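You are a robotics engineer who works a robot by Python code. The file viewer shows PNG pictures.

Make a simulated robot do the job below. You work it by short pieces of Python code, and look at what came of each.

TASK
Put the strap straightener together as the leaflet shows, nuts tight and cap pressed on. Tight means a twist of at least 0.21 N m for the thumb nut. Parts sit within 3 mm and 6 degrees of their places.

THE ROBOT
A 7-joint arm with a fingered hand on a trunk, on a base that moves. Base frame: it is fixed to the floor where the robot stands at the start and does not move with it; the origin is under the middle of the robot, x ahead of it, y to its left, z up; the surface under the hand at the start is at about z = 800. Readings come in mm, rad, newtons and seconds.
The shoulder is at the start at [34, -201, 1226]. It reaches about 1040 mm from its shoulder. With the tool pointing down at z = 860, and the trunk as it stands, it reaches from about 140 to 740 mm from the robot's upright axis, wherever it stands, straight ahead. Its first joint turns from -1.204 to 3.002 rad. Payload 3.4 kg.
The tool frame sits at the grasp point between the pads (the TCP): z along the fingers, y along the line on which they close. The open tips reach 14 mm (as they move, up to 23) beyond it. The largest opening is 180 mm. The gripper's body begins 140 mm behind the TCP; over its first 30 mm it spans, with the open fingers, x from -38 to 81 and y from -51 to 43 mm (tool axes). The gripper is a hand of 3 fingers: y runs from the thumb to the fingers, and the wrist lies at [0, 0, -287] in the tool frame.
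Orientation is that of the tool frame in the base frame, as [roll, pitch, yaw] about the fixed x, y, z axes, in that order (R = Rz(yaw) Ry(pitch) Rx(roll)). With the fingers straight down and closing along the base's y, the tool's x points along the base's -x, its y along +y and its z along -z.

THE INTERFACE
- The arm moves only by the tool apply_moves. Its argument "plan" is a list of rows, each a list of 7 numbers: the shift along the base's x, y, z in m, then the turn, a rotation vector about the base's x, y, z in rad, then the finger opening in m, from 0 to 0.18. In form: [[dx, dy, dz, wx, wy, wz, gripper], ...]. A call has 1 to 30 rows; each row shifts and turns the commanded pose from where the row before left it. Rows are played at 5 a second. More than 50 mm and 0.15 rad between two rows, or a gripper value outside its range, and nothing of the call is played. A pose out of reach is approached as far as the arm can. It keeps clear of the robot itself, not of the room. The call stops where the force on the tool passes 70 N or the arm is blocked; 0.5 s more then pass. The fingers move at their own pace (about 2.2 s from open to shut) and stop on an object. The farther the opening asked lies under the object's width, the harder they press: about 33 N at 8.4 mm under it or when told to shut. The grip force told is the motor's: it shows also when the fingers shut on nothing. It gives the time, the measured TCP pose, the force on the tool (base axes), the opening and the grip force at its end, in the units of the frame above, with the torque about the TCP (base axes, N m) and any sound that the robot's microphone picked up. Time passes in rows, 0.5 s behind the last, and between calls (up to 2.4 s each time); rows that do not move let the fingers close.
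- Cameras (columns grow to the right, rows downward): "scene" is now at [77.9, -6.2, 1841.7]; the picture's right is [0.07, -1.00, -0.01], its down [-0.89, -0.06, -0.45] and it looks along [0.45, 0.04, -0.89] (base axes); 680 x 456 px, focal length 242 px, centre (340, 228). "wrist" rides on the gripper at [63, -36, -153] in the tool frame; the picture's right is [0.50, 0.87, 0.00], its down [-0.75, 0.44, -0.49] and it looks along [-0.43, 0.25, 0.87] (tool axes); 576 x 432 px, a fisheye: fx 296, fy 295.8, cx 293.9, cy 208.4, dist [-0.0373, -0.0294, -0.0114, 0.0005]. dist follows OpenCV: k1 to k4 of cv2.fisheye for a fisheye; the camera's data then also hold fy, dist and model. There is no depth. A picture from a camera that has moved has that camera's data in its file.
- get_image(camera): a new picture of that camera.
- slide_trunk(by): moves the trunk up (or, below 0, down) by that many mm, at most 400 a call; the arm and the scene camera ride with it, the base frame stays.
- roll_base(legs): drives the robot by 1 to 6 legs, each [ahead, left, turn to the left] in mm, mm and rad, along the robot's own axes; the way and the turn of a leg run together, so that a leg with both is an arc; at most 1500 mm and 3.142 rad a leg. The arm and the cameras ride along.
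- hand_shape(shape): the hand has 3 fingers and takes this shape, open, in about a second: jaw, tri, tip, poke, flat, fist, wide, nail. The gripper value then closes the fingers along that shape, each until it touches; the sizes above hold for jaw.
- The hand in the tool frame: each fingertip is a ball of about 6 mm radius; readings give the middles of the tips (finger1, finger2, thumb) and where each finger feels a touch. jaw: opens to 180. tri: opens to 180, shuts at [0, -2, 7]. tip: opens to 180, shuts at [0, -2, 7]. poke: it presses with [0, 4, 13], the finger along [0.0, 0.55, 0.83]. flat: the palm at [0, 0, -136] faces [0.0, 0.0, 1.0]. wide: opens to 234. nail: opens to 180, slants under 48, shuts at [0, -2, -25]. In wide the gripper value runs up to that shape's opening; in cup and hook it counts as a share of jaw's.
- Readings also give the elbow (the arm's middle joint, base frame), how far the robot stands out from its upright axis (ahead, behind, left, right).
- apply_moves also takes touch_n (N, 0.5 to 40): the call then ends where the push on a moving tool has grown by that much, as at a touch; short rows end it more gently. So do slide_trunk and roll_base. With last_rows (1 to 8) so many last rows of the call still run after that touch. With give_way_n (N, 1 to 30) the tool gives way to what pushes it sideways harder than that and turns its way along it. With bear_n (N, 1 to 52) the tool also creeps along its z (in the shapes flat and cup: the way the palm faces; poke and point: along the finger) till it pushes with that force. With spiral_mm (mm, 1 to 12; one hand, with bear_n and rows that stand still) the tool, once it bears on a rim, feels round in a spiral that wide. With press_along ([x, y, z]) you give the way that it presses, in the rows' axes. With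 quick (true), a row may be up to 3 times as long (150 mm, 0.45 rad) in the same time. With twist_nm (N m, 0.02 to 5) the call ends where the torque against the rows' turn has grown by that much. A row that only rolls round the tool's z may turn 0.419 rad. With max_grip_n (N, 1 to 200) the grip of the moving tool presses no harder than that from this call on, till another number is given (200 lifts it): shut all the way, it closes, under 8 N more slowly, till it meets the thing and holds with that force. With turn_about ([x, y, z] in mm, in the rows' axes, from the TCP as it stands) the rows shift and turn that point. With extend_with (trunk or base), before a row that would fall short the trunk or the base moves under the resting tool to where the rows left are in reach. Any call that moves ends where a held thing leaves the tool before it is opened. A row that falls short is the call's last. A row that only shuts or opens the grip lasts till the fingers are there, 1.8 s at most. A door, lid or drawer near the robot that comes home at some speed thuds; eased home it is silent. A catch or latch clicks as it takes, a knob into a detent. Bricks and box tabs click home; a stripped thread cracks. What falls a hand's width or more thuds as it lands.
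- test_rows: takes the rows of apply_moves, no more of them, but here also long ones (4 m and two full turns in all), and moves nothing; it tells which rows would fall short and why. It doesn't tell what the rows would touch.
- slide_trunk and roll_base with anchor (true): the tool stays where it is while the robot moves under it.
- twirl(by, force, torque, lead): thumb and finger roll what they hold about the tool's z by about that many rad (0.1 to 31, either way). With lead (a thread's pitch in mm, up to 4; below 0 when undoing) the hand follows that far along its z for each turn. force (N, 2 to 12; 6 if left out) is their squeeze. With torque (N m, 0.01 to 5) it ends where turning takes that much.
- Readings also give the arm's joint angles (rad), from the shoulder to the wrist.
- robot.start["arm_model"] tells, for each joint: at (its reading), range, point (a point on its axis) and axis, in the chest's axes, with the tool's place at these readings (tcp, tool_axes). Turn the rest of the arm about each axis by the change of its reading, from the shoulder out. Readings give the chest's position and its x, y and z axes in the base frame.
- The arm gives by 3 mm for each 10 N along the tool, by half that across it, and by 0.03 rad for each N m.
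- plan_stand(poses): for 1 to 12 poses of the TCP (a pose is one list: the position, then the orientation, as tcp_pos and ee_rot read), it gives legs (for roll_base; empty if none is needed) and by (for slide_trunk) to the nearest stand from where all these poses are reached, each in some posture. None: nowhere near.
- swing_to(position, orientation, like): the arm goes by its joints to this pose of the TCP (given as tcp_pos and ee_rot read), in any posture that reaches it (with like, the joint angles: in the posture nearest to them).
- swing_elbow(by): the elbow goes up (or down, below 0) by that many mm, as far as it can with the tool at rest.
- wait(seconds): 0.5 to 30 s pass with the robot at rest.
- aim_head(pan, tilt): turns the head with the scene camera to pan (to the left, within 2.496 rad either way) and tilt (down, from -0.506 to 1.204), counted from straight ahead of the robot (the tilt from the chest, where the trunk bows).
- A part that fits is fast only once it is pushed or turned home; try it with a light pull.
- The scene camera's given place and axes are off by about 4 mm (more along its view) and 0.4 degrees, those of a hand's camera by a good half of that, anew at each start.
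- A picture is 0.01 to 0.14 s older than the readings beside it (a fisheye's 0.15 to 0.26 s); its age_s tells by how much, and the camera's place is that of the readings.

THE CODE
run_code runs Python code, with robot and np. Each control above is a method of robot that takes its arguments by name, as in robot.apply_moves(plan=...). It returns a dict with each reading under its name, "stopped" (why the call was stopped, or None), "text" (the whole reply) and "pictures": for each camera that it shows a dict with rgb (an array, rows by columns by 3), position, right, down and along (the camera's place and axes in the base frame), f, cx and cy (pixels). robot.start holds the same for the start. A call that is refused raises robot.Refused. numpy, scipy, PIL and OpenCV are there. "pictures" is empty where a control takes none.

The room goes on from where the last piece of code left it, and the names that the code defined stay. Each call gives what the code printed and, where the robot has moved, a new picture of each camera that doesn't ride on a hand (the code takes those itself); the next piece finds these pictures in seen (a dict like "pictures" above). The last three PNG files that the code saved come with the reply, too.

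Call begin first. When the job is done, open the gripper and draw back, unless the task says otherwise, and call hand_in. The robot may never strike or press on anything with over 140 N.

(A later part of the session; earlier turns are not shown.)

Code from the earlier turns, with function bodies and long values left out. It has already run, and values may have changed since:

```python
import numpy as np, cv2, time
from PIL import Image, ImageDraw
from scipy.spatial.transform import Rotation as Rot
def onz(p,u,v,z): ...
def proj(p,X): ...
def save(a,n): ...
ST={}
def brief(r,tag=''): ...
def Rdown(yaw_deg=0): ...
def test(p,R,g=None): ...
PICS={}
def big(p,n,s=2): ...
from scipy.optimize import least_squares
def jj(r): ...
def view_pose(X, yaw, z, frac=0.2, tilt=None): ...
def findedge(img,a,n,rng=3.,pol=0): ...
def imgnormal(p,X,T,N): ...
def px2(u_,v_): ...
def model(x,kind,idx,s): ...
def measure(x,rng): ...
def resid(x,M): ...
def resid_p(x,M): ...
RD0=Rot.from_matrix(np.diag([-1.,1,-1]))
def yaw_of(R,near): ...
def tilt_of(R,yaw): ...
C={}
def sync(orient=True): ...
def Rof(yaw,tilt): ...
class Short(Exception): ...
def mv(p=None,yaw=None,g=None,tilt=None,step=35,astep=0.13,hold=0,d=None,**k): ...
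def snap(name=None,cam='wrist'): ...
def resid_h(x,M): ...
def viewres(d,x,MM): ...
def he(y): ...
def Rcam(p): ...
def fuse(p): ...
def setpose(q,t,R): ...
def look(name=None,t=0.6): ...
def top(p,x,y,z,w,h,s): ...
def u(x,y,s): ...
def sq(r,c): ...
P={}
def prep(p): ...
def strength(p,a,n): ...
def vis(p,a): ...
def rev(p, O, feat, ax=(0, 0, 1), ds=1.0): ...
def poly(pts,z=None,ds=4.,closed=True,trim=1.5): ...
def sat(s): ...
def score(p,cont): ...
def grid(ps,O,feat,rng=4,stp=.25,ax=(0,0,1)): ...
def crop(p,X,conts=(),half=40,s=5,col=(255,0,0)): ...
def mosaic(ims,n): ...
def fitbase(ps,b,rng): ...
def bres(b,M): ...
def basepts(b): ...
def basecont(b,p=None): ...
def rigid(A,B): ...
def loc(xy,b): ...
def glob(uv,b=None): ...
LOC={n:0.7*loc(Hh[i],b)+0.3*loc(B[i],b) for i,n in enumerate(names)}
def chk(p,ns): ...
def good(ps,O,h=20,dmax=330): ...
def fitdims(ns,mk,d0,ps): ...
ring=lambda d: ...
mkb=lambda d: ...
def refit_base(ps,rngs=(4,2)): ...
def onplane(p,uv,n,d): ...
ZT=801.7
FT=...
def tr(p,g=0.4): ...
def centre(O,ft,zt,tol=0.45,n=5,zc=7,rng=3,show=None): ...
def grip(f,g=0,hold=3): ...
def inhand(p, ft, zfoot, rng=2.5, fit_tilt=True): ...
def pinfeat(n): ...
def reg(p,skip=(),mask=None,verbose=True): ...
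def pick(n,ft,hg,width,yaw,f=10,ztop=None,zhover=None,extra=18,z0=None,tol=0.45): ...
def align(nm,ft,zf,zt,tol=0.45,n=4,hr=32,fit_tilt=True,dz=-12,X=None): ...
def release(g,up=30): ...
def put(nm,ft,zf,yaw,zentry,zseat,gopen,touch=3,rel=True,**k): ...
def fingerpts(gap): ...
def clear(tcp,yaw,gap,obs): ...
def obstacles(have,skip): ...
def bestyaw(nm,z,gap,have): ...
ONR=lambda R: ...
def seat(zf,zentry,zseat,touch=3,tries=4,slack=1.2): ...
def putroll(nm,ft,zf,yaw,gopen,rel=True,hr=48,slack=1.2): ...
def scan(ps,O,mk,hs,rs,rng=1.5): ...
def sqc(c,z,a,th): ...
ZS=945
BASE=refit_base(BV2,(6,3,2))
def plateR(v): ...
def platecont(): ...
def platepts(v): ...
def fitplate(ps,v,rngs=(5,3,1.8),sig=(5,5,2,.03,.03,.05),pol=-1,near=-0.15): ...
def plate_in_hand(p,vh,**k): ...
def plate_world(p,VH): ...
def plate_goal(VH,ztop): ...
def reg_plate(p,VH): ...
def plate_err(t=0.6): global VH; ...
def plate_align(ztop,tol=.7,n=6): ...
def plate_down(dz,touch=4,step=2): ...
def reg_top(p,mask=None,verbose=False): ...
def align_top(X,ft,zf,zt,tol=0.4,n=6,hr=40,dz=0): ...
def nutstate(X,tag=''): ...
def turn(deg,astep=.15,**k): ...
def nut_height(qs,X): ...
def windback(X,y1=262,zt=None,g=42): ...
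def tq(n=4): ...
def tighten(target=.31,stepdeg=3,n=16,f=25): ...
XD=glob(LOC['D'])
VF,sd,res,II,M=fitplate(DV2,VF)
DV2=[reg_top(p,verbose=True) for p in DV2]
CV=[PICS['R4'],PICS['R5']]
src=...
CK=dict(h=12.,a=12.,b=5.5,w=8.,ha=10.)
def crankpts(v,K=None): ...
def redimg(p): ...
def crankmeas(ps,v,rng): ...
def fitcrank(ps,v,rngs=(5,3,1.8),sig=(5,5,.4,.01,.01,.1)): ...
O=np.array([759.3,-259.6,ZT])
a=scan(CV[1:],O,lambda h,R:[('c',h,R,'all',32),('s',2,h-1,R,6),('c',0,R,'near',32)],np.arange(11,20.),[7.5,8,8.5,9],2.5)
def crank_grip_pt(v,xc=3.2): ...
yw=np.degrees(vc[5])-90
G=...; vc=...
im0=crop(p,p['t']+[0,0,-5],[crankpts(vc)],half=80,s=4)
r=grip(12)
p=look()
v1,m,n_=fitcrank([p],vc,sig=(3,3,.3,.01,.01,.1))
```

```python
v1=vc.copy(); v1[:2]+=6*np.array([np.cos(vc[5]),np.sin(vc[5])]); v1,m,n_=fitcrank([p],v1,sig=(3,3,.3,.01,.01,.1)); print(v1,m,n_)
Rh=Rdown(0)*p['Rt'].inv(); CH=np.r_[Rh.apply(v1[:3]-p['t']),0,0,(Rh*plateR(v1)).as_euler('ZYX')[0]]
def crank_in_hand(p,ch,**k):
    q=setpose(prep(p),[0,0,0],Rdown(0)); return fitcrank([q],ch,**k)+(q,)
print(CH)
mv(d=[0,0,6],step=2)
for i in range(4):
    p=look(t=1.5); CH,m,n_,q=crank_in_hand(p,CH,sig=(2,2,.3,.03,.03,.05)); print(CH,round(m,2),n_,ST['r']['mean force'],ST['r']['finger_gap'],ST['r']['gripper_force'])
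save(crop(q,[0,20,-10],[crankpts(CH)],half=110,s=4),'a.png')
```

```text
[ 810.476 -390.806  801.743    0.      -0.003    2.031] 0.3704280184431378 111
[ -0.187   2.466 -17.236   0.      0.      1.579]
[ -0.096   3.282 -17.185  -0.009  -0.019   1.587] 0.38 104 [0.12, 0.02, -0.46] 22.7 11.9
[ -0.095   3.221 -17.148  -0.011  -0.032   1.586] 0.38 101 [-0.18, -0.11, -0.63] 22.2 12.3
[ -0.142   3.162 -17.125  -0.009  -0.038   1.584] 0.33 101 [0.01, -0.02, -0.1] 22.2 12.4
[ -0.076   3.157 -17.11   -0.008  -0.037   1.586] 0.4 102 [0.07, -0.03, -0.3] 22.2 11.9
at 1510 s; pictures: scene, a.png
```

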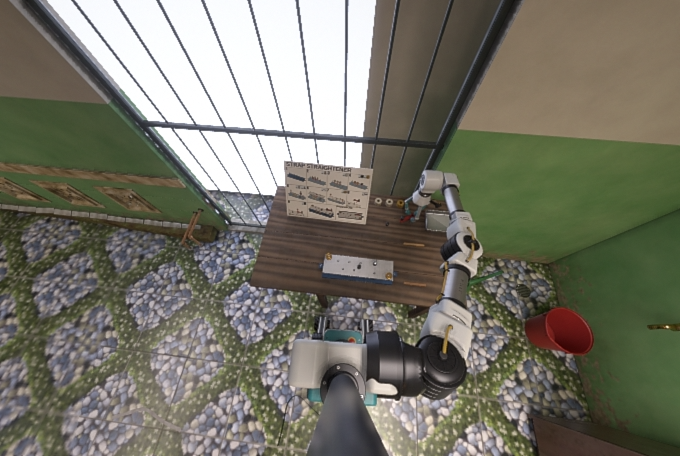

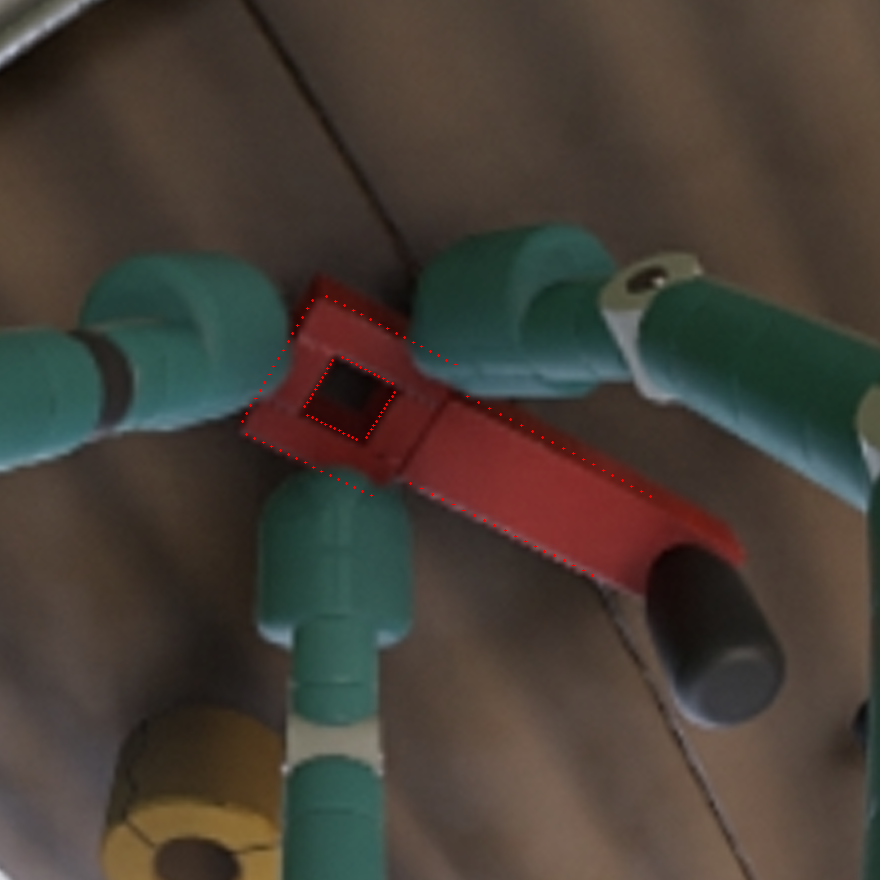

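```python
CH[3:5]=[-.008,-.005]
r=mv([None,None,850],step=8); p=look(); CH,m,n_,q=crank_in_hand(p,CH,sig=(2,2,.2,.004,.004,.05)); print(CH)
r=mv([760,-370,935],step=15); r=mv([640,-290,940],100,step=15,astep=.1); p=look(); CH,m,n_,q=crank_in_hand(p,CH,sig=(2,2,.2,.004,.004,.05)); print(CH)
XS=np.array([521.1,-188.05,900.5]); THG=BASE[3]-np.pi/2
yw=np.degrees(THG-CH[5])+360; print(yw)
t=XS[:2]-Rot.from_euler('z',yw,degrees=True).apply(CH[:3])[:2]
r=mv([t[0],t[1],940],yw,step=15,astep=.1); r=mv([None,None,905-CH[2]],step=6,touch_n=3); jj(r)
def crank_err():
    global CH
    p=look(); CH,m,n_,q0=crank_in_hand(p,CH,sig=(2,2,.2,.004,.004,.05))
    q=reg_top(p,mask=[(proj(p,p['t']),36)]+[(proj(p,p['t']+p['Rt'].apply([0,s_,5])),26) for s_ in (25,45,65)])
    Xw,Rw=plate_world(q,CH); e=XS[:2]-Xw[:2]; ey=np.degrees(THG-Rw.as_euler('ZYX')[0])
    print('   bottom %.1f'%Xw[2],'err',e.round(2),'yaw err %.2f'%ey,'CH',CH,'F',ST['r']['mean force'],ST['r']['finger_gap'])
    return q,Xw,e,ey,q0
q,Xw,e,ey,q0=crank_err()
save(crop(q,q['t'],[rev(q,XS,[('c',0,2.3,'all',16),('c',-3,4,'all',16)]),sqc(XS,815.7+73,5,THG)],half=110,s=5),'a.png')
```

```text
[ -0.52    3.113 -17.068  -0.008  -0.006   1.582]
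[ -0.039   3.146 -17.047  -0.008  -0.007   1.572]
176.79305856994463
    q [1.222, 0.817, -1.407, 1.981, -1.838, 1.574, -0.375] el [403.3, -518.6, 1216.7] ch [117.8, -62.5, 1313.0]
   bottom 904.6 err [-1.36  0.17] yaw err 0.08 CH [ -0.267   2.972 -17.03   -0.008  -0.007   1.572] F [0.25, -0.05, -0.38] 22.7
at 1523 s; pictures: scene, a.png
```

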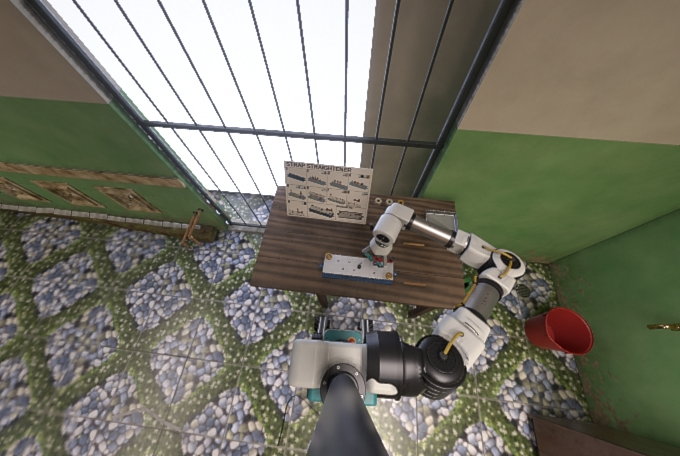

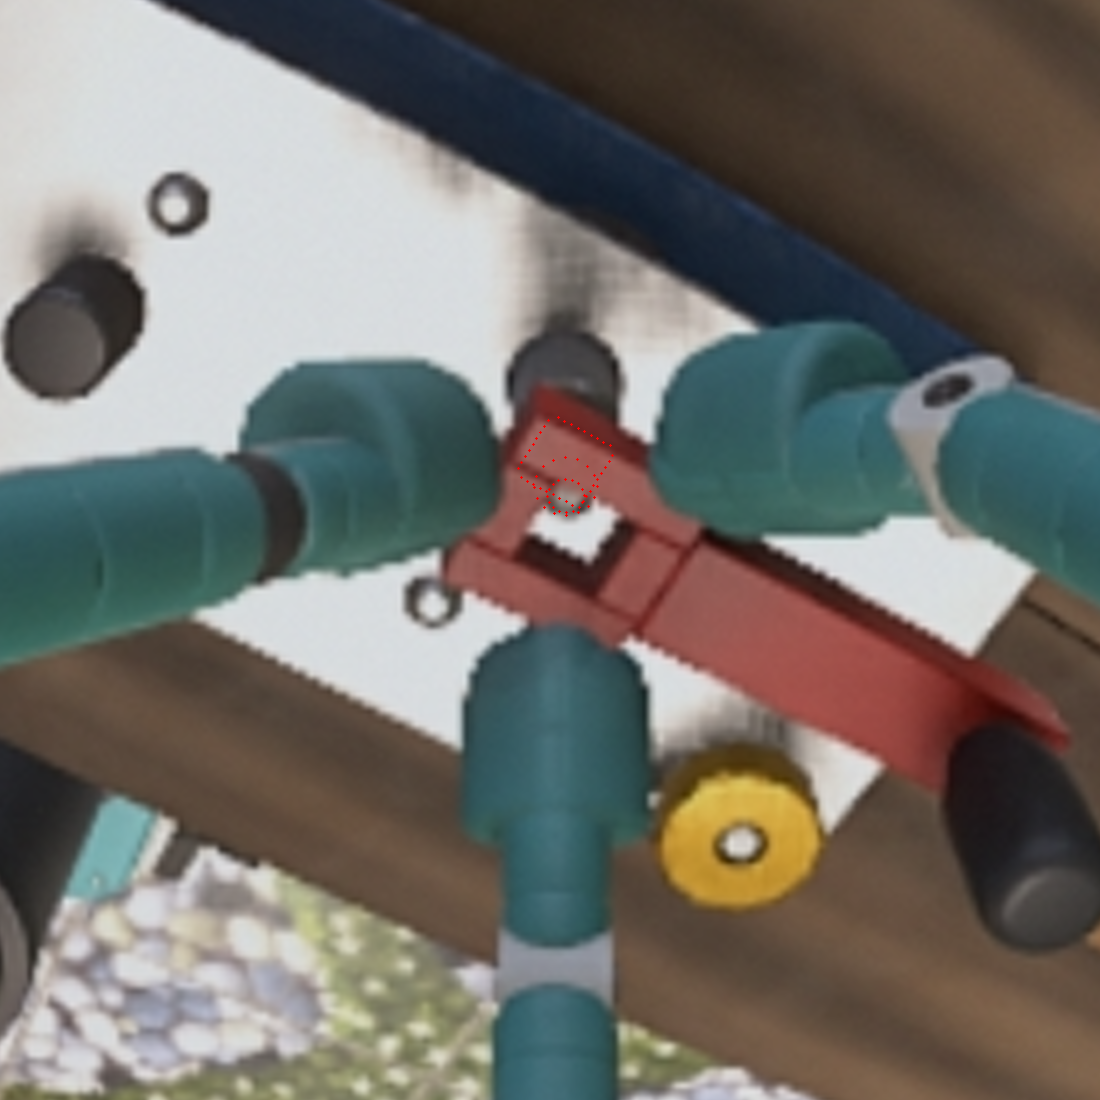

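```python
def crank_align(zb,tol,n=6):
    for i in range(n):
        q,Xw,e,ey,q0=crank_err()
        if np.linalg.norm(e)<tol and abs(ey)<.8: break
        if i<n-1: mv(C['p']+[*(e*.8),(zb-Xw[2])*.6 if abs(zb-Xw[2])>1 else 0],C['yaw']+(ey*.8 if abs(ey)>.4 else 0))
    return q,Xw,e
q,Xw,e=crank_align(904,.6)
r=mv(d=[0,0,892-Xw[2]],step=1.5,touch_n=2.5); assert not r['stopped']
q,Xw,e=crank_align(892,.35); im0=crop(q,q['t'],half=50,s=7)
r=mv(d=[0,0,-19],step=1,touch_n=3); q,Xw,e,ey,q0=crank_err()
save(np.hstack([im0,crop(q,q['t'],half=50,s=7)]),'a.png')
```

```text
bottom 904.7 err [-1.37  0.2 ] yaw err 0.00 CH [ -0.232   2.99  -17.008  -0.008  -0.008   1.574] F [0.38, -0.07, -0.44] 22.7
   bottom 904.4 err [-0.11  0.36] yaw err 0.08 CH [ -0.176   3.012 -17.01   -0.008  -0.008   1.573] F [-0.1, 0.13, -0.12] 22.7
   bottom 892.8 err [ 0.36 -0.63] yaw err -0.10 CH [ -0.197   3.064 -17.03   -0.008  -0.007   1.576] F [-0.21, -0.25, -0.43] 22.7
   bottom 892.6 err [0.38 0.56] yaw err -0.24 CH [ -0.146   3.142 -17.049  -0.008  -0.006   1.578] F [0.34, -0.01, -0.16] 22.7
   bottom 892.4 err [ 0.5  -0.33] yaw err -0.21 CH [ -0.133   3.07  -17.075  -0.008  -0.005   1.578] F [0.1, 0.04, -0.41] 22.7
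   bottom 892.4 err [-0.61 -0.23] yaw err -0.20 CH [ -0.179   3.17  -17.088  -0.008  -0.005   1.577] F [-0.36, -0.17, -0.37] 22.7
   bottom 892.9 err [ 0.66 -0.2 ] yaw err -0.14 CH [ -0.148   3.12  -17.111  -0.008  -0.004   1.577] F [-0.14, -0.12, -0.08] 22.7
   bottom 892.9 err [-0.47  0.04] yaw err -0.22 CH [ -0.145   3.168 -17.124  -0.009  -0.004   1.578] F [0.06, 0.14, -0.34] 22.7
   ! ["stopped in row 19: the force on the tool changed by as much as was asked; the commanded pose now lies on the row's line, as far along as the tool got"]
   bottom 877.6 err [-0.07  0.57] yaw err -0.05 CH [ -0.018   3.174 -17.138  -0.008  -0.003   1.575] F [0.11, 0.27, 1.15] 22.9
at 1538 s; pictures: scene, a.png
```

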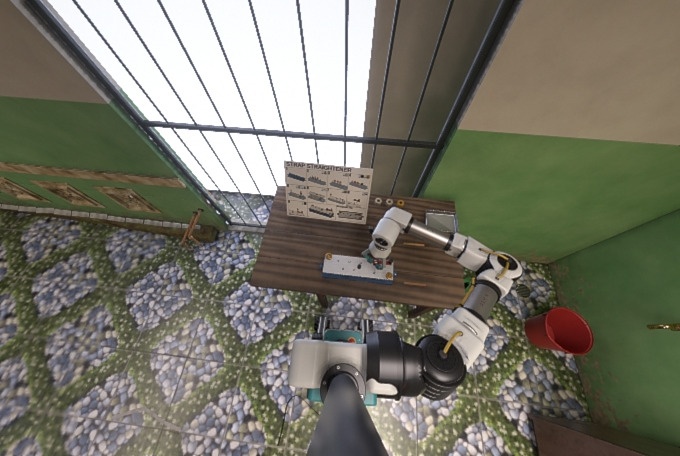

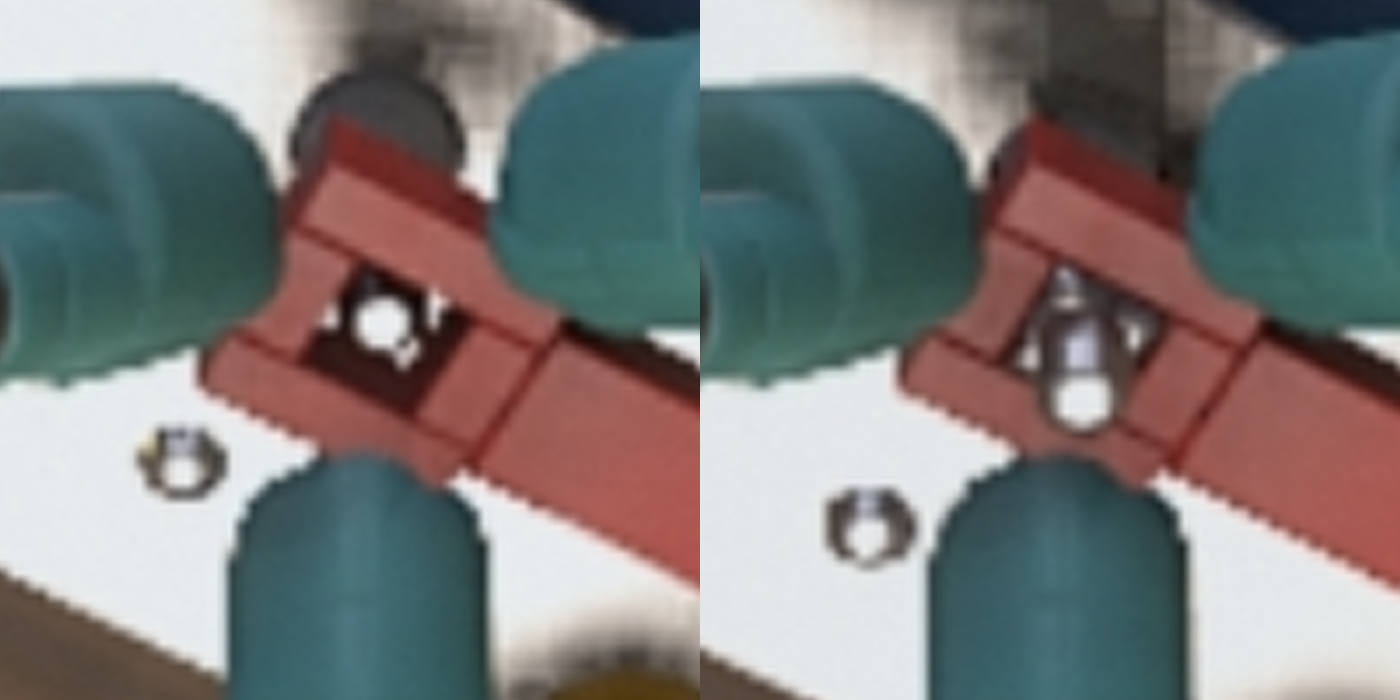

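```python
r=mv(d=[0,0,-3],step=1,touch_n=4); q,Xw,e,ey,q0=crank_err()
mv(g=44,hold=1); mv(d=[0,0,30],step=6); mv([None,None,955]); mv(g=140)
KV=[]
for yaw,fr in ((177,.3),(100,.3),(10,.3)):
    p_,R_=view_pose([XS[0],XS[1]-10,890],yaw,945,fr); mv(p_,yaw); p=look(); tr(p); KV.append(reg_top(p))
vk,m,n_=fitcrank(KV,[XS[0],XS[1],877.5,0,0,THG],sig=(2,2,2,.03,.03,.1)); print(vk,'angle off',np.degrees(vk[5]-THG),m,n_)
print('tip',scan(KV,np.r_[XS[:2],815.7],lambda h,R:[('c',h,R,'all',16),('s',h-9,h-3,4.,5)],np.arange(83,89.),[2,2.25,2.5]))
save(mosaic([crop(q,[XS[0],XS[1]-25,890],[crankpts(vk)],half=85,s=3) for q in KV],3),'a.png')
```

```text
! ["stopped in row 3: the force on the tool changed by as much as was asked; the commanded pose now lies on the row's line, as far along as the tool got"]
   bottom 877.5 err [0.03 0.35] yaw err -0.03 CH [ -0.007   3.262 -17.143  -0.008  -0.003   1.575] F [0.57, -0.3, 1.67] 22.9
[ 521.922 -187.774  878.214    0.042   -0.022   -1.645] angle off -1.0992224496916143 0.254990280371309 359
tip [(0.683, 86.0, 2.25, [521.13, -188.47]), (0.68, 85.0, 2.25, [521.04, -188.36]), (0.671, 86.0, 2.5, [521.25, -188.42])]
at 1554 s; pictures: scene, a.png
```

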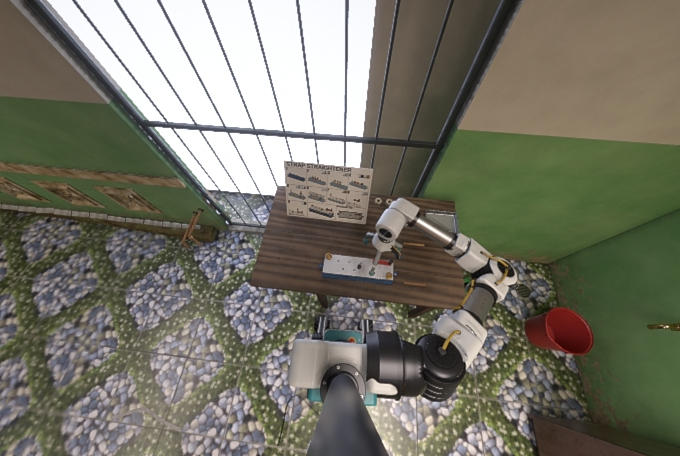

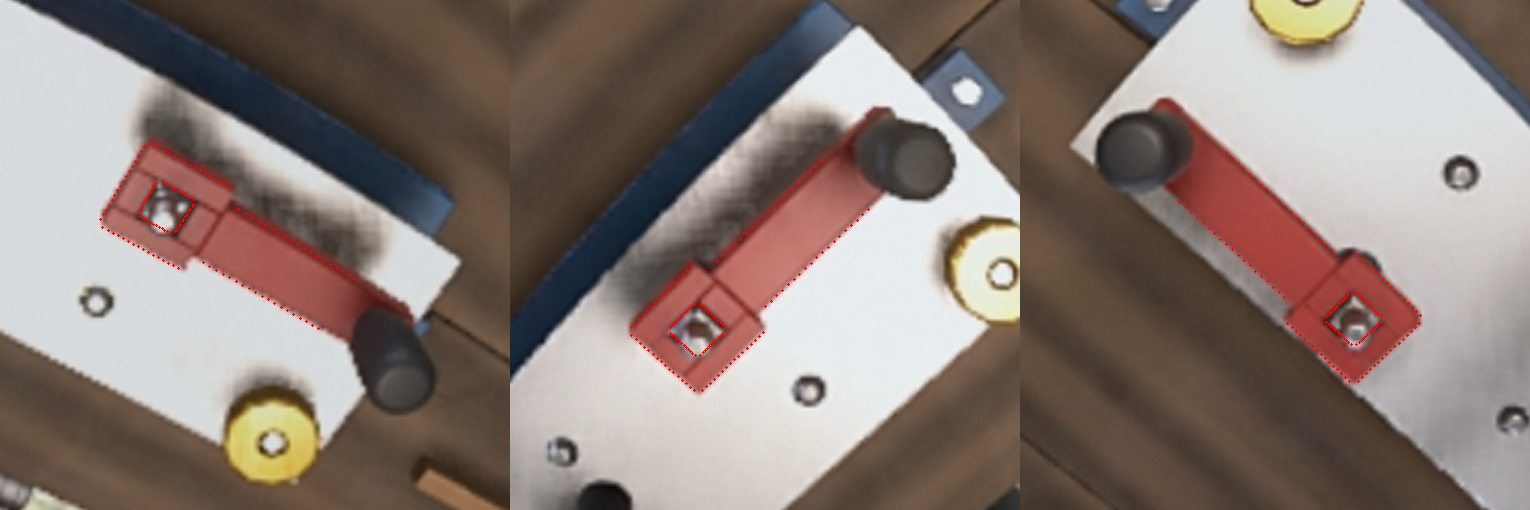

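```python
ZS=955
P['cap']=np.array([758.4,-260.4,ZT]); FT['c']=[('c',15,8.5,'all',32),('s',2,14,8.5,6),('c',0,8.5,'near',32)]
zf,im0=pick('cap',FT['c'],8.6,17,57,f=12,extra=14,tol=.5)
XS[:2]=[521.1,-188.25]
mv([XS[0],XS[1],ZS],57,step=25); mv([None,None,906+zf],step=10)
p=look(); f0,a0,sc,im=inhand(p,FT['c'],zf,4,False); print(zf,f0,sc)
q=reg_top(p,mask=[(proj(p,p['t']),34)],verbose=True); print(q['t']+q['Rt'].apply(f0),XS)
save(im0,'a.png'); save(im,'b.png')
```

```text
cap seen [ 758.4 -261. ] moved [-0.  -0.6] sc 0.36
   centre [ 759.81 -260.11] sc 0.38 err [0.27 1.68] -1.0 tilt [-3.1  0.8]
   centre [ 759.39 -260.93] sc 0.37 err [ 0.11 -0.51] 0.8 tilt [-3.1  1.2]
   centre [ 759.43 -260.92] sc 0.36 err [ 0.13 -0.45] 0.7 tilt [-3.1  1.1]
grip p [ 759.4 -260.3  815. ] rot [-3.14  -0.002 -2.147] F [0.3, 0.0, 0.1] T [0.0, 0.0, 0.01] gap 16.5 gf 12.0 stop: None
14.313003379808436 [-0.059  1.035 14.313] 0.632572756216918
   reg [-0.05  0.78 -0.42 -0.52 -0.04 -0.04] sd [0.12 0.14 0.22] 164
[ 521.129 -187.766  905.03 ] [ 521.1  -188.25  900.5 ]
at 1573 s; pictures: scene, a.png, b.png
```

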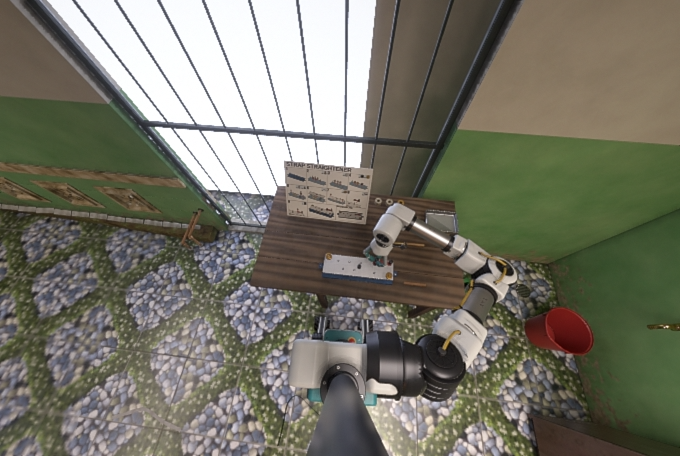

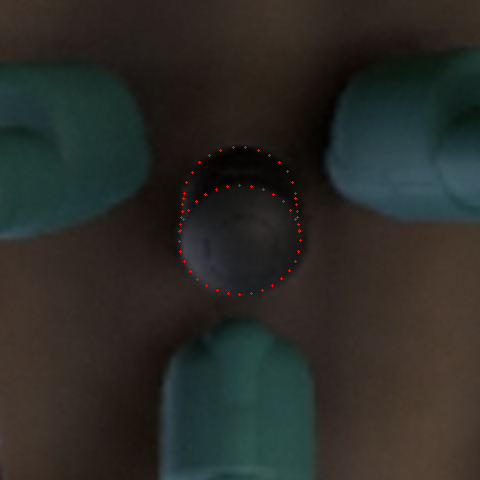

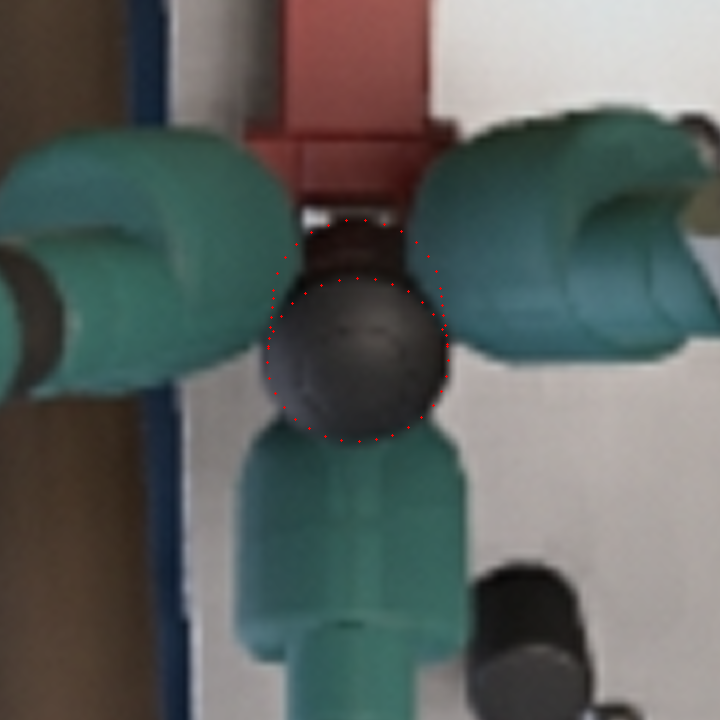

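```python
q0=setpose(prep(p),[0,0,0],RD0)
a=scan([q0],np.array([0,1.,-zf]),lambda h,R:[('c',h,R,'all',40),('c',0,R,(-.5,.5),40)],np.arange(13,18.),[8.25,8.5,8.75,9,9.25],2); print(a)
Rc_=a[0][2]; FT['c']=[('c',a[0][1],Rc_,'all',40),('c',0,Rc_,(-.5,.5),40)]
q,e,im,f0=align_top(XS,FT['c'],zf,905+zf,tol=.4,hr=34)
r=mv(d=[0,0,-17],step=1,touch_n=4); brief(r)
p=look(); q=reg_top(p,mask=[(proj(p,p['t']),34)]); f0,a0,sc,im2=inhand(p,FT['c'],zf,4,False); print(q['t']+q['Rt'].apply(f0),ST['r']['mean force'])
print(ST['r']['text'])
save(np.hstack([im,im2]),'a.png')
```

```text
[(0.691, 14.0, 9.0, [0.6, 1.09]), (0.684, 15.0, 9.0, [0.48, 1.01]), (0.667, 15.0, 8.75, [0.24, 0.97])]
   reg [-0.11  0.81 -0.39 -0.46 -0.03 -0.11] sd [0.12 0.14 0.22] 164
   align foot [-0.61  1.04] tilt [-3.8  1.5] sc 0.64 err [-0.33 -0.93] -0.1 gap 16.1
   align foot [-0.62  1.01] tilt [-3.8  1.5] sc 0.66 err [-0.39 -0.92] -0.1 gap 16.1
   align foot [-0.64  1.09] tilt [-2.8  0.9] sc 0.55 err [0.67 0.44] -0.2 gap 16.1
   align foot [-2.06 -0.57] tilt [-3.1  0.7] sc 0.50 err [-2.49  0.2 ] -0.3 gap 14.7
   align foot [-1.37 -1.52] tilt [-2.6  1.4] sc 0.50 err [-0.75  0.48] -0.1 gap 14.8
   align foot [-1.16 -1.4 ] tilt [-2.5  1.3] sc 0.52 err [-0.58  0.61] -0.0 gap 15.9
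   ! ["stopped in row 10: the force on the tool changed by as much as was asked; the commanded pose now lies on the row's line, as far along as the tool got"]
 p [ 519.7 -190.1  913.6] rot [ 3.141 -0.004 -2.147] F [1.2, 0.4, 1.8] T [-0.01, -0.01, -0.04] gap 16.5 gf 11.7 stop: stopped in row 10: the force on the tool changed by as much as was asked; the commanded pose now lies on the row's line, as far along as the tool got
[ 520.939 -189.17   899.179] [-0.29, 0.17, 1.21]
time: 1581.8
tcp_pos: [520.1, -190.0, 914.4]
ee_rot: [3.141, -0.004, -2.147]
force: [-1.4, 0.3, 2.1]
mean force: [-0.29, 0.17, 1.21]
ft_torque: [0.06, -0.01, -0.04]
finger_gap: 15.8
gripper_force: 8.1
shape: tip
fingertips: [[10.3, 4.4, 6.7], [-10.3, 4.9, 6.3], [-0.4, -14.7, 7.4]]
touch: [[7.0, 2.4, 6.0], [-7.5, 3.0, 6.9], [-0.2, -10.2, 5.5]]
joint angles: [1.068, 0.805, -1.237, 1.984, -1.913, 1.67, 1.674]
elbow: [389.2, -518.0, 1180.4]
trunk travel left (down, up): [-419.0, 123.0]
robot x, y, heading: [108.6, -57.7, -0.01]
stands out: [518.0, 286.0, 271.0, 539.0]
chest position: [116.2, -62.3, 1314.0]
chest axes: [[0.9999, -0.0062, -0.0123], [0.0063, 1.0, 0.004], [0.0122, -0.0041, 0.9999]]
head pan, tilt: [0.068, 1.1]
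at 1582 s; pictures: scene, a.png
```

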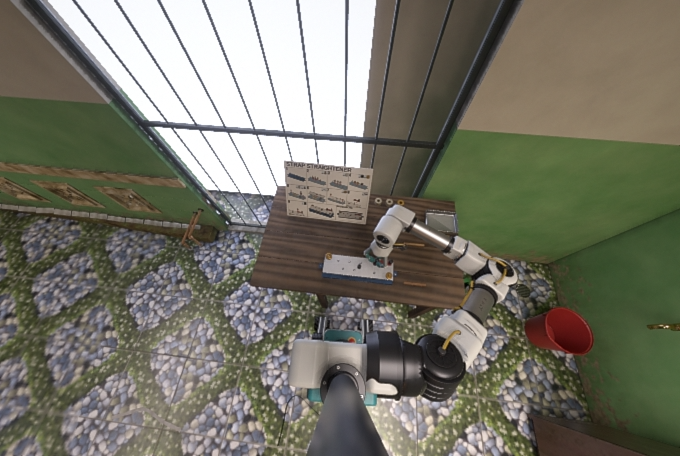

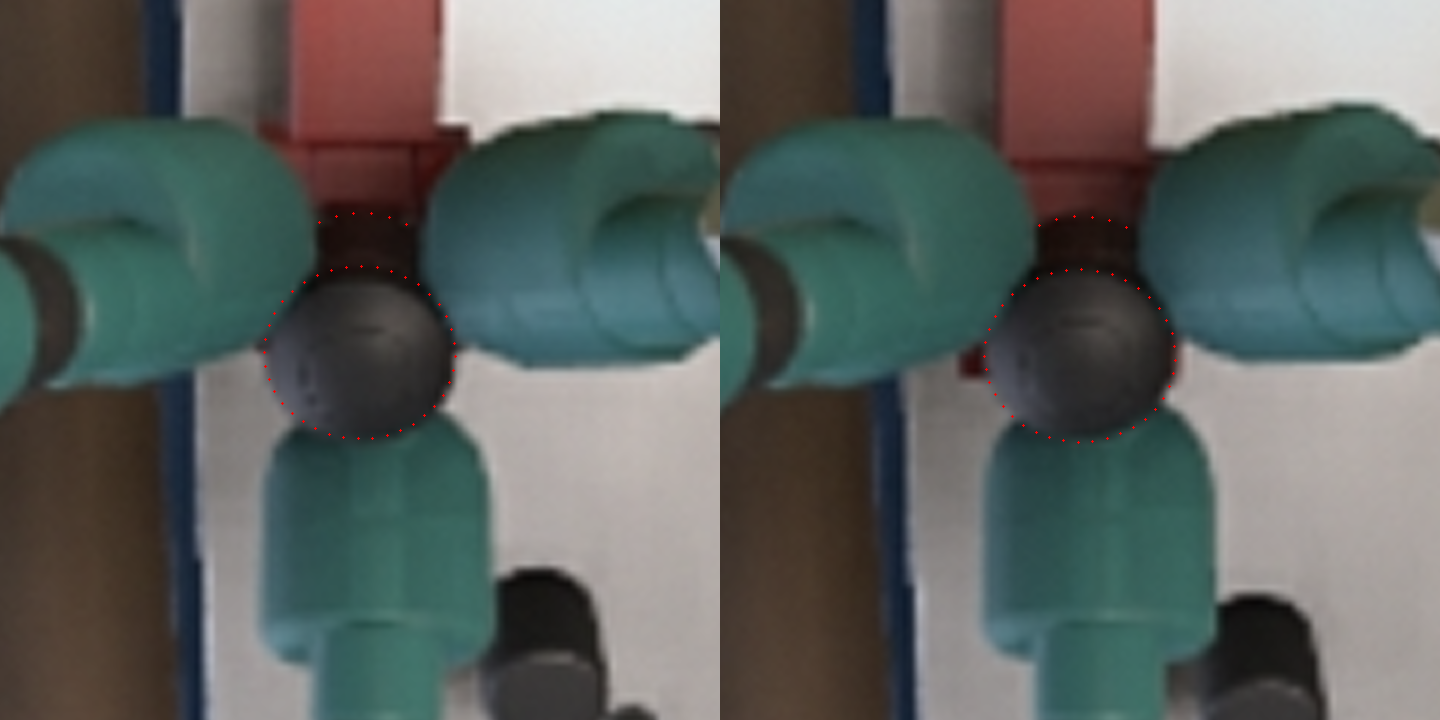

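```python
def capstate():
    p=look(t=.7); q=reg_top(p,mask=[(proj(p,p['t']),34)]); f0,a0,sc,im=inhand(p,FT['c'],zf,4,False); ft=q['t']+q['Rt'].apply(f0)
    print('   tcp',q['t'].round(1),'foot',(ft-[XS[0],XS[1],0]).round(2),'f0',f0[:2].round(2),'F',ST['r']['mean force'],ST['r']['finger_gap'],ST['r']['gripper_force']); return q,ft,im
mv(d=[.2,.8,0],max_grip_n=22); q,ft,im=capstate()
r=mv(d=[0,0,-8],step=.7,touch_n=8); q,ft,im2=capstate()
save(np.hstack([im,im2]),'a.png')
```

```text
tcp [ 519.6 -188.6  912.8] foot [ -1.21   0.07 898.5 ] f0 [-0.57  0.01] F [0.15, 0.1, 0.0] 16.2 21.1
   ! ['stopped in row 11: the held thing left the tool; the commanded pose is now the measured one']
   tcp [ 518.7 -188.7  907.8] foot [ -1.22  -6.08 893.47] f0 [ 4. -4.] F [-0.31, -0.06, -0.07] 0.0 22.3
at 1587 s; pictures: scene, a.png
```

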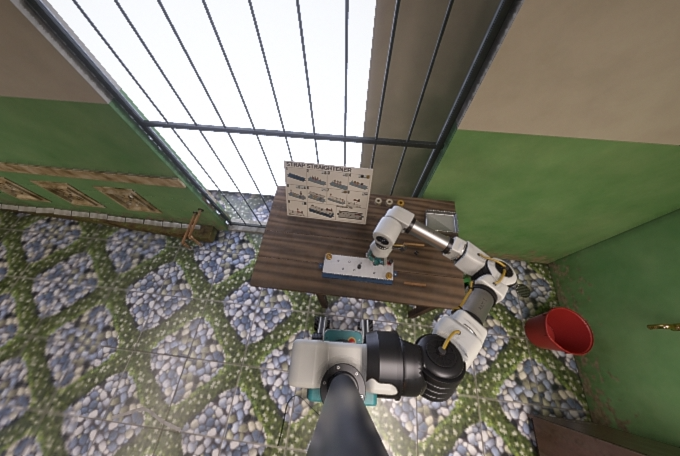

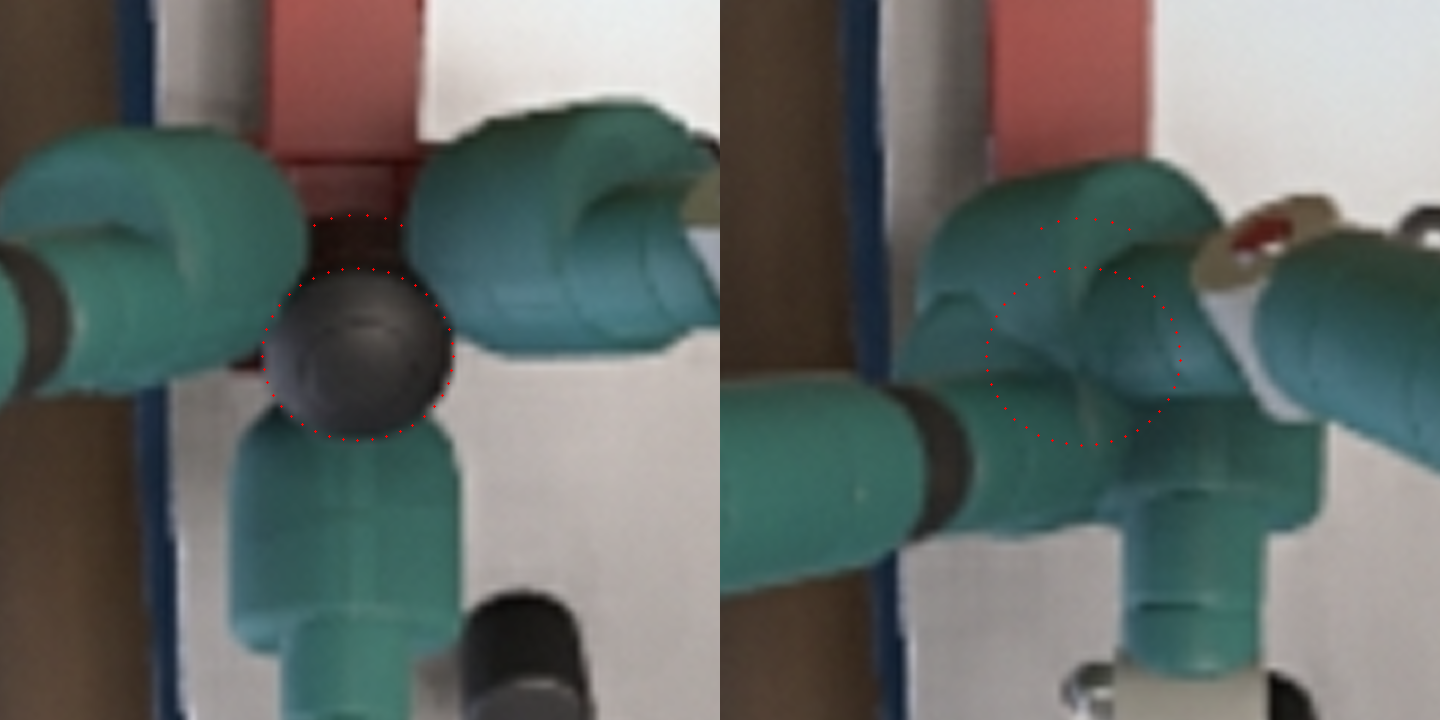

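```python
p=look(t=1); print(ST['r']['text']); print(r['text'])
big(p,'a.png',2.5)
s=robot.get_image(camera='scene')['pictures']['scene']
Image.fromarray(s['rgb']).crop((240,160,480,340)).resize((1440,1080),Image.LANCZOS).save('b.png')
```

```text
time: 1590.0
tcp_pos: [517.8, -189.0, 907.3]
ee_rot: [3.141, -0.004, -2.147]
force: [0.9, 1.0, -0.1]
mean force: [-0.15, 0.08, 0.26]
ft_torque: [-0.01, 0.01, 0.03]
finger_gap: 0.0
gripper_force: 21.7
shape: tip
fingertips: [[2.0, -13.4, 3.8], [14.5, 2.0, 2.3], [-0.2, 4.4, 4.1]]
joint angles: [1.059, 0.803, -1.243, 1.983, -1.923, 1.662, 1.676]
elbow: [386.8, -512.5, 1180.0]
trunk travel left (down, up): [-419.0, 123.0]
robot x, y, heading: [108.6, -57.7, -0.01]
stands out: [517.0, 286.0, 271.0, 539.0]
chest position: [116.3, -62.3, 1313.9]
chest axes: [[0.9999, -0.0062, -0.0124], [0.0063, 1.0, 0.0041], [0.0123, -0.0042, 0.9999]]
head pan, tilt: [0.068, 1.1]
time: 1586.0
tcp_pos: [518.0, -188.9, 907.3]
ee_rot: [3.141, -0.004, -2.147]
force: [-0.2, 0.6, 0.2]
ft_torque: [-0.01, 0.02, 0.0]
finger_gap: 0.0
gripper_force: 21.6
shape: tip
fingertips: [[1.2, -13.2, 3.8], [15.9, 1.5, 0.7], [-0.3, 5.2, 2.7]]
joint angles: [1.059, 0.803, -1.243, 1.981, -1.923, 1.662, 1.676]
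elbow: [386.8, -512.5, 1180.0]
joints allow a turn about the tool's z of: [1.396, -4.712]
trunk travel left (down, up): [-419.0, 123.0]
robot x, y, heading: [108.6, -57.7, -0.01]
stands out: [517.0, 286.0, 271.0, 539.0]
chest position: [116.4, -62.3, 1313.9]
chest axes: [[0.9999, -0.0062, -0.0124], [0.0063, 1.0, 0.004], [0.0124, -0.0041, 0.9999]]
head pan, tilt: [0.068, 1.1]
stopped in row 11: the held thing left the tool; the commanded pose is now the measured one
at 1591 s; pictures: scene, a.png, b.png
```

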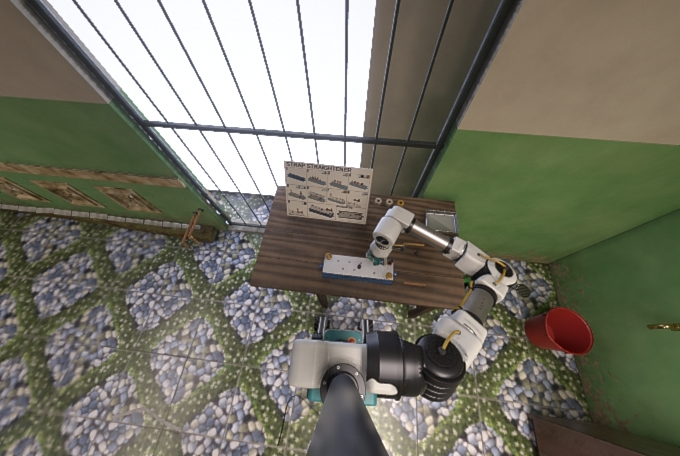

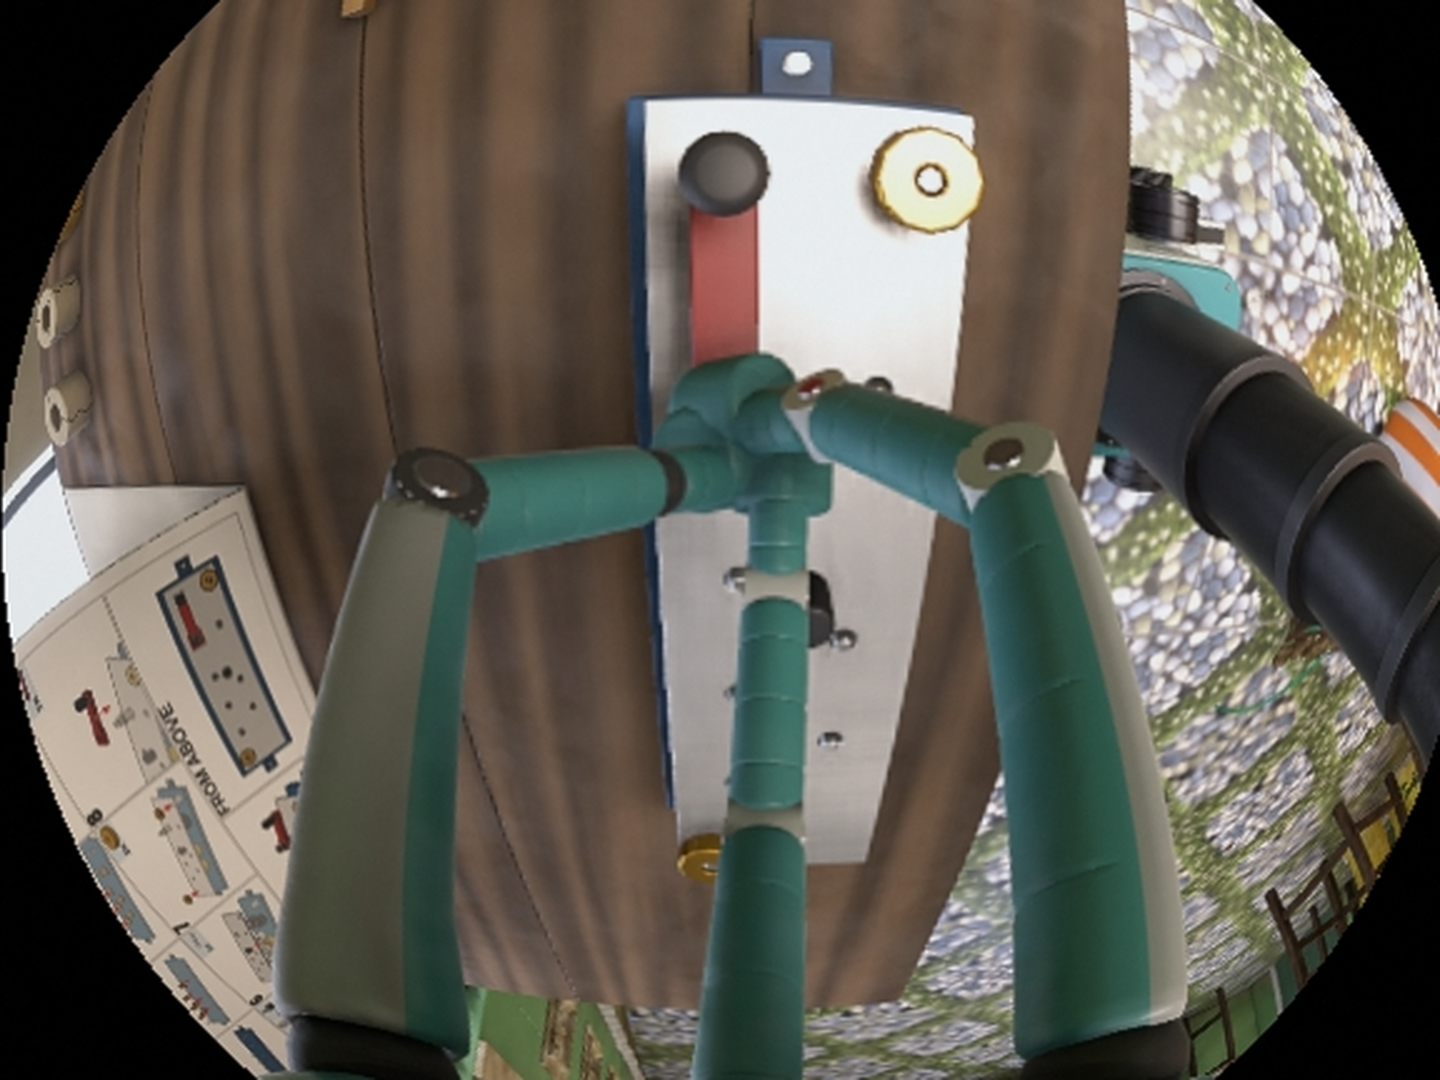

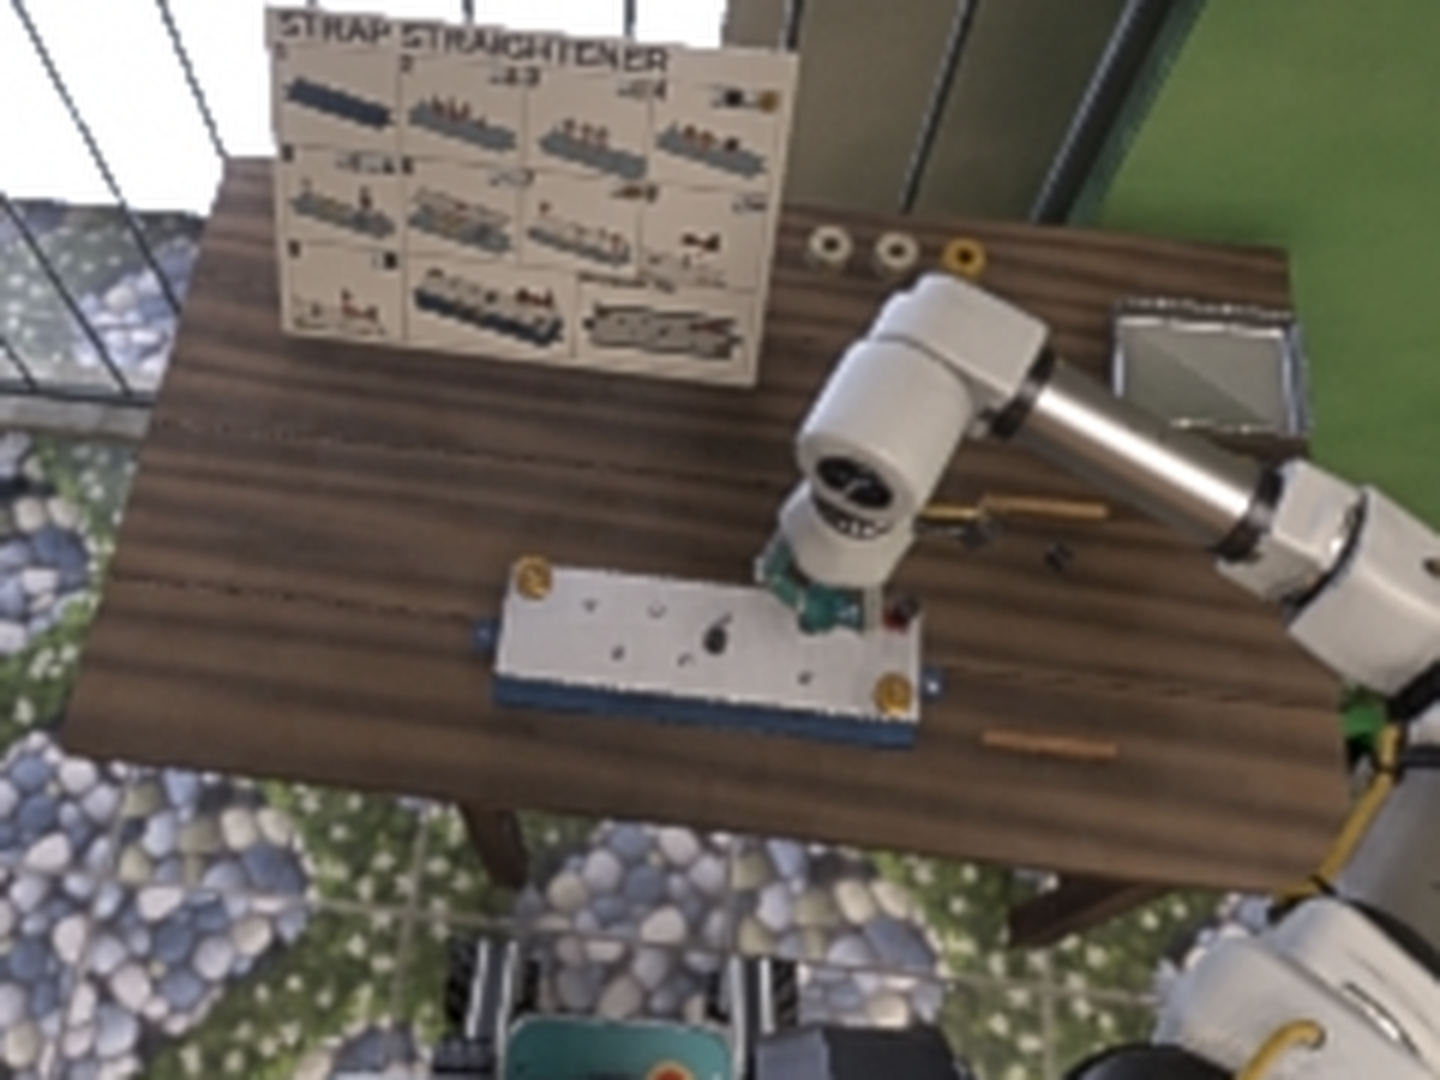

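```python
Xc=onz(s,240+1060/6-.5,160+555/6-.5,810); print(Xc)
sync(False); r=mv(d=[0,0,14],step=2,touch_n=4); brief(r)
mv([None,None,ZS],step=15); mv(g=120,hold=2); p=look(); tr(p,.8); brief(ST['r']); print(ST['r']['fingertips'])
q=reg_top(p); vk,m,n_=fitcrank([q],[XS[0],XS[1],877.5,0.03,0,THG],sig=(2,2,.5,.01,.01,.1)); print(vk,'angle off',np.degrees(vk[5]-THG))
im0=crop(q,[XS[0],XS[1]-25,890],[crankpts(vk)],half=80,s=3)
KV=[]
for yaw,fr in ((57,.3),(140,.5),(-20,.5)):
    p_,R_=view_pose(Xc,yaw,ZS if not KV else 880,fr); mv([p_[0],p_[1],None],yaw); mv(p_); p=look(); tr(p); KV.append(p)
save(mosaic([im0]+[crop(p,Xc,half=40,s=6) for p in KV],2),'a.png')
```

```text
[ 612.633 -404.073  810.   ]
 p [ 519.2 -189.6  920.9] rot [ 3.141 -0.004 -2.147] F [0.0, 0.7, -0.4] T [-0.02, 0.03, -0.01] gap 0.0 gf 21.9 stop: None
 p [ 518.5 -189.8  955.7] rot [ 3.141 -0.004 -2.147] F [-0.1, 0.0, -0.6] T [0.01, 0.0, 0.01] gap 120.4 gf 0.0 stop: None
[[57.4, 32.4, 7.4], [-56.7, 32.6, 7.2], [0.3, -66.3, 8.0]]
[ 521.735 -187.24   877.08     0.034    0.      -1.624] angle off 0.12910488389284888
at 1612 s; pictures: scene, a.png
```

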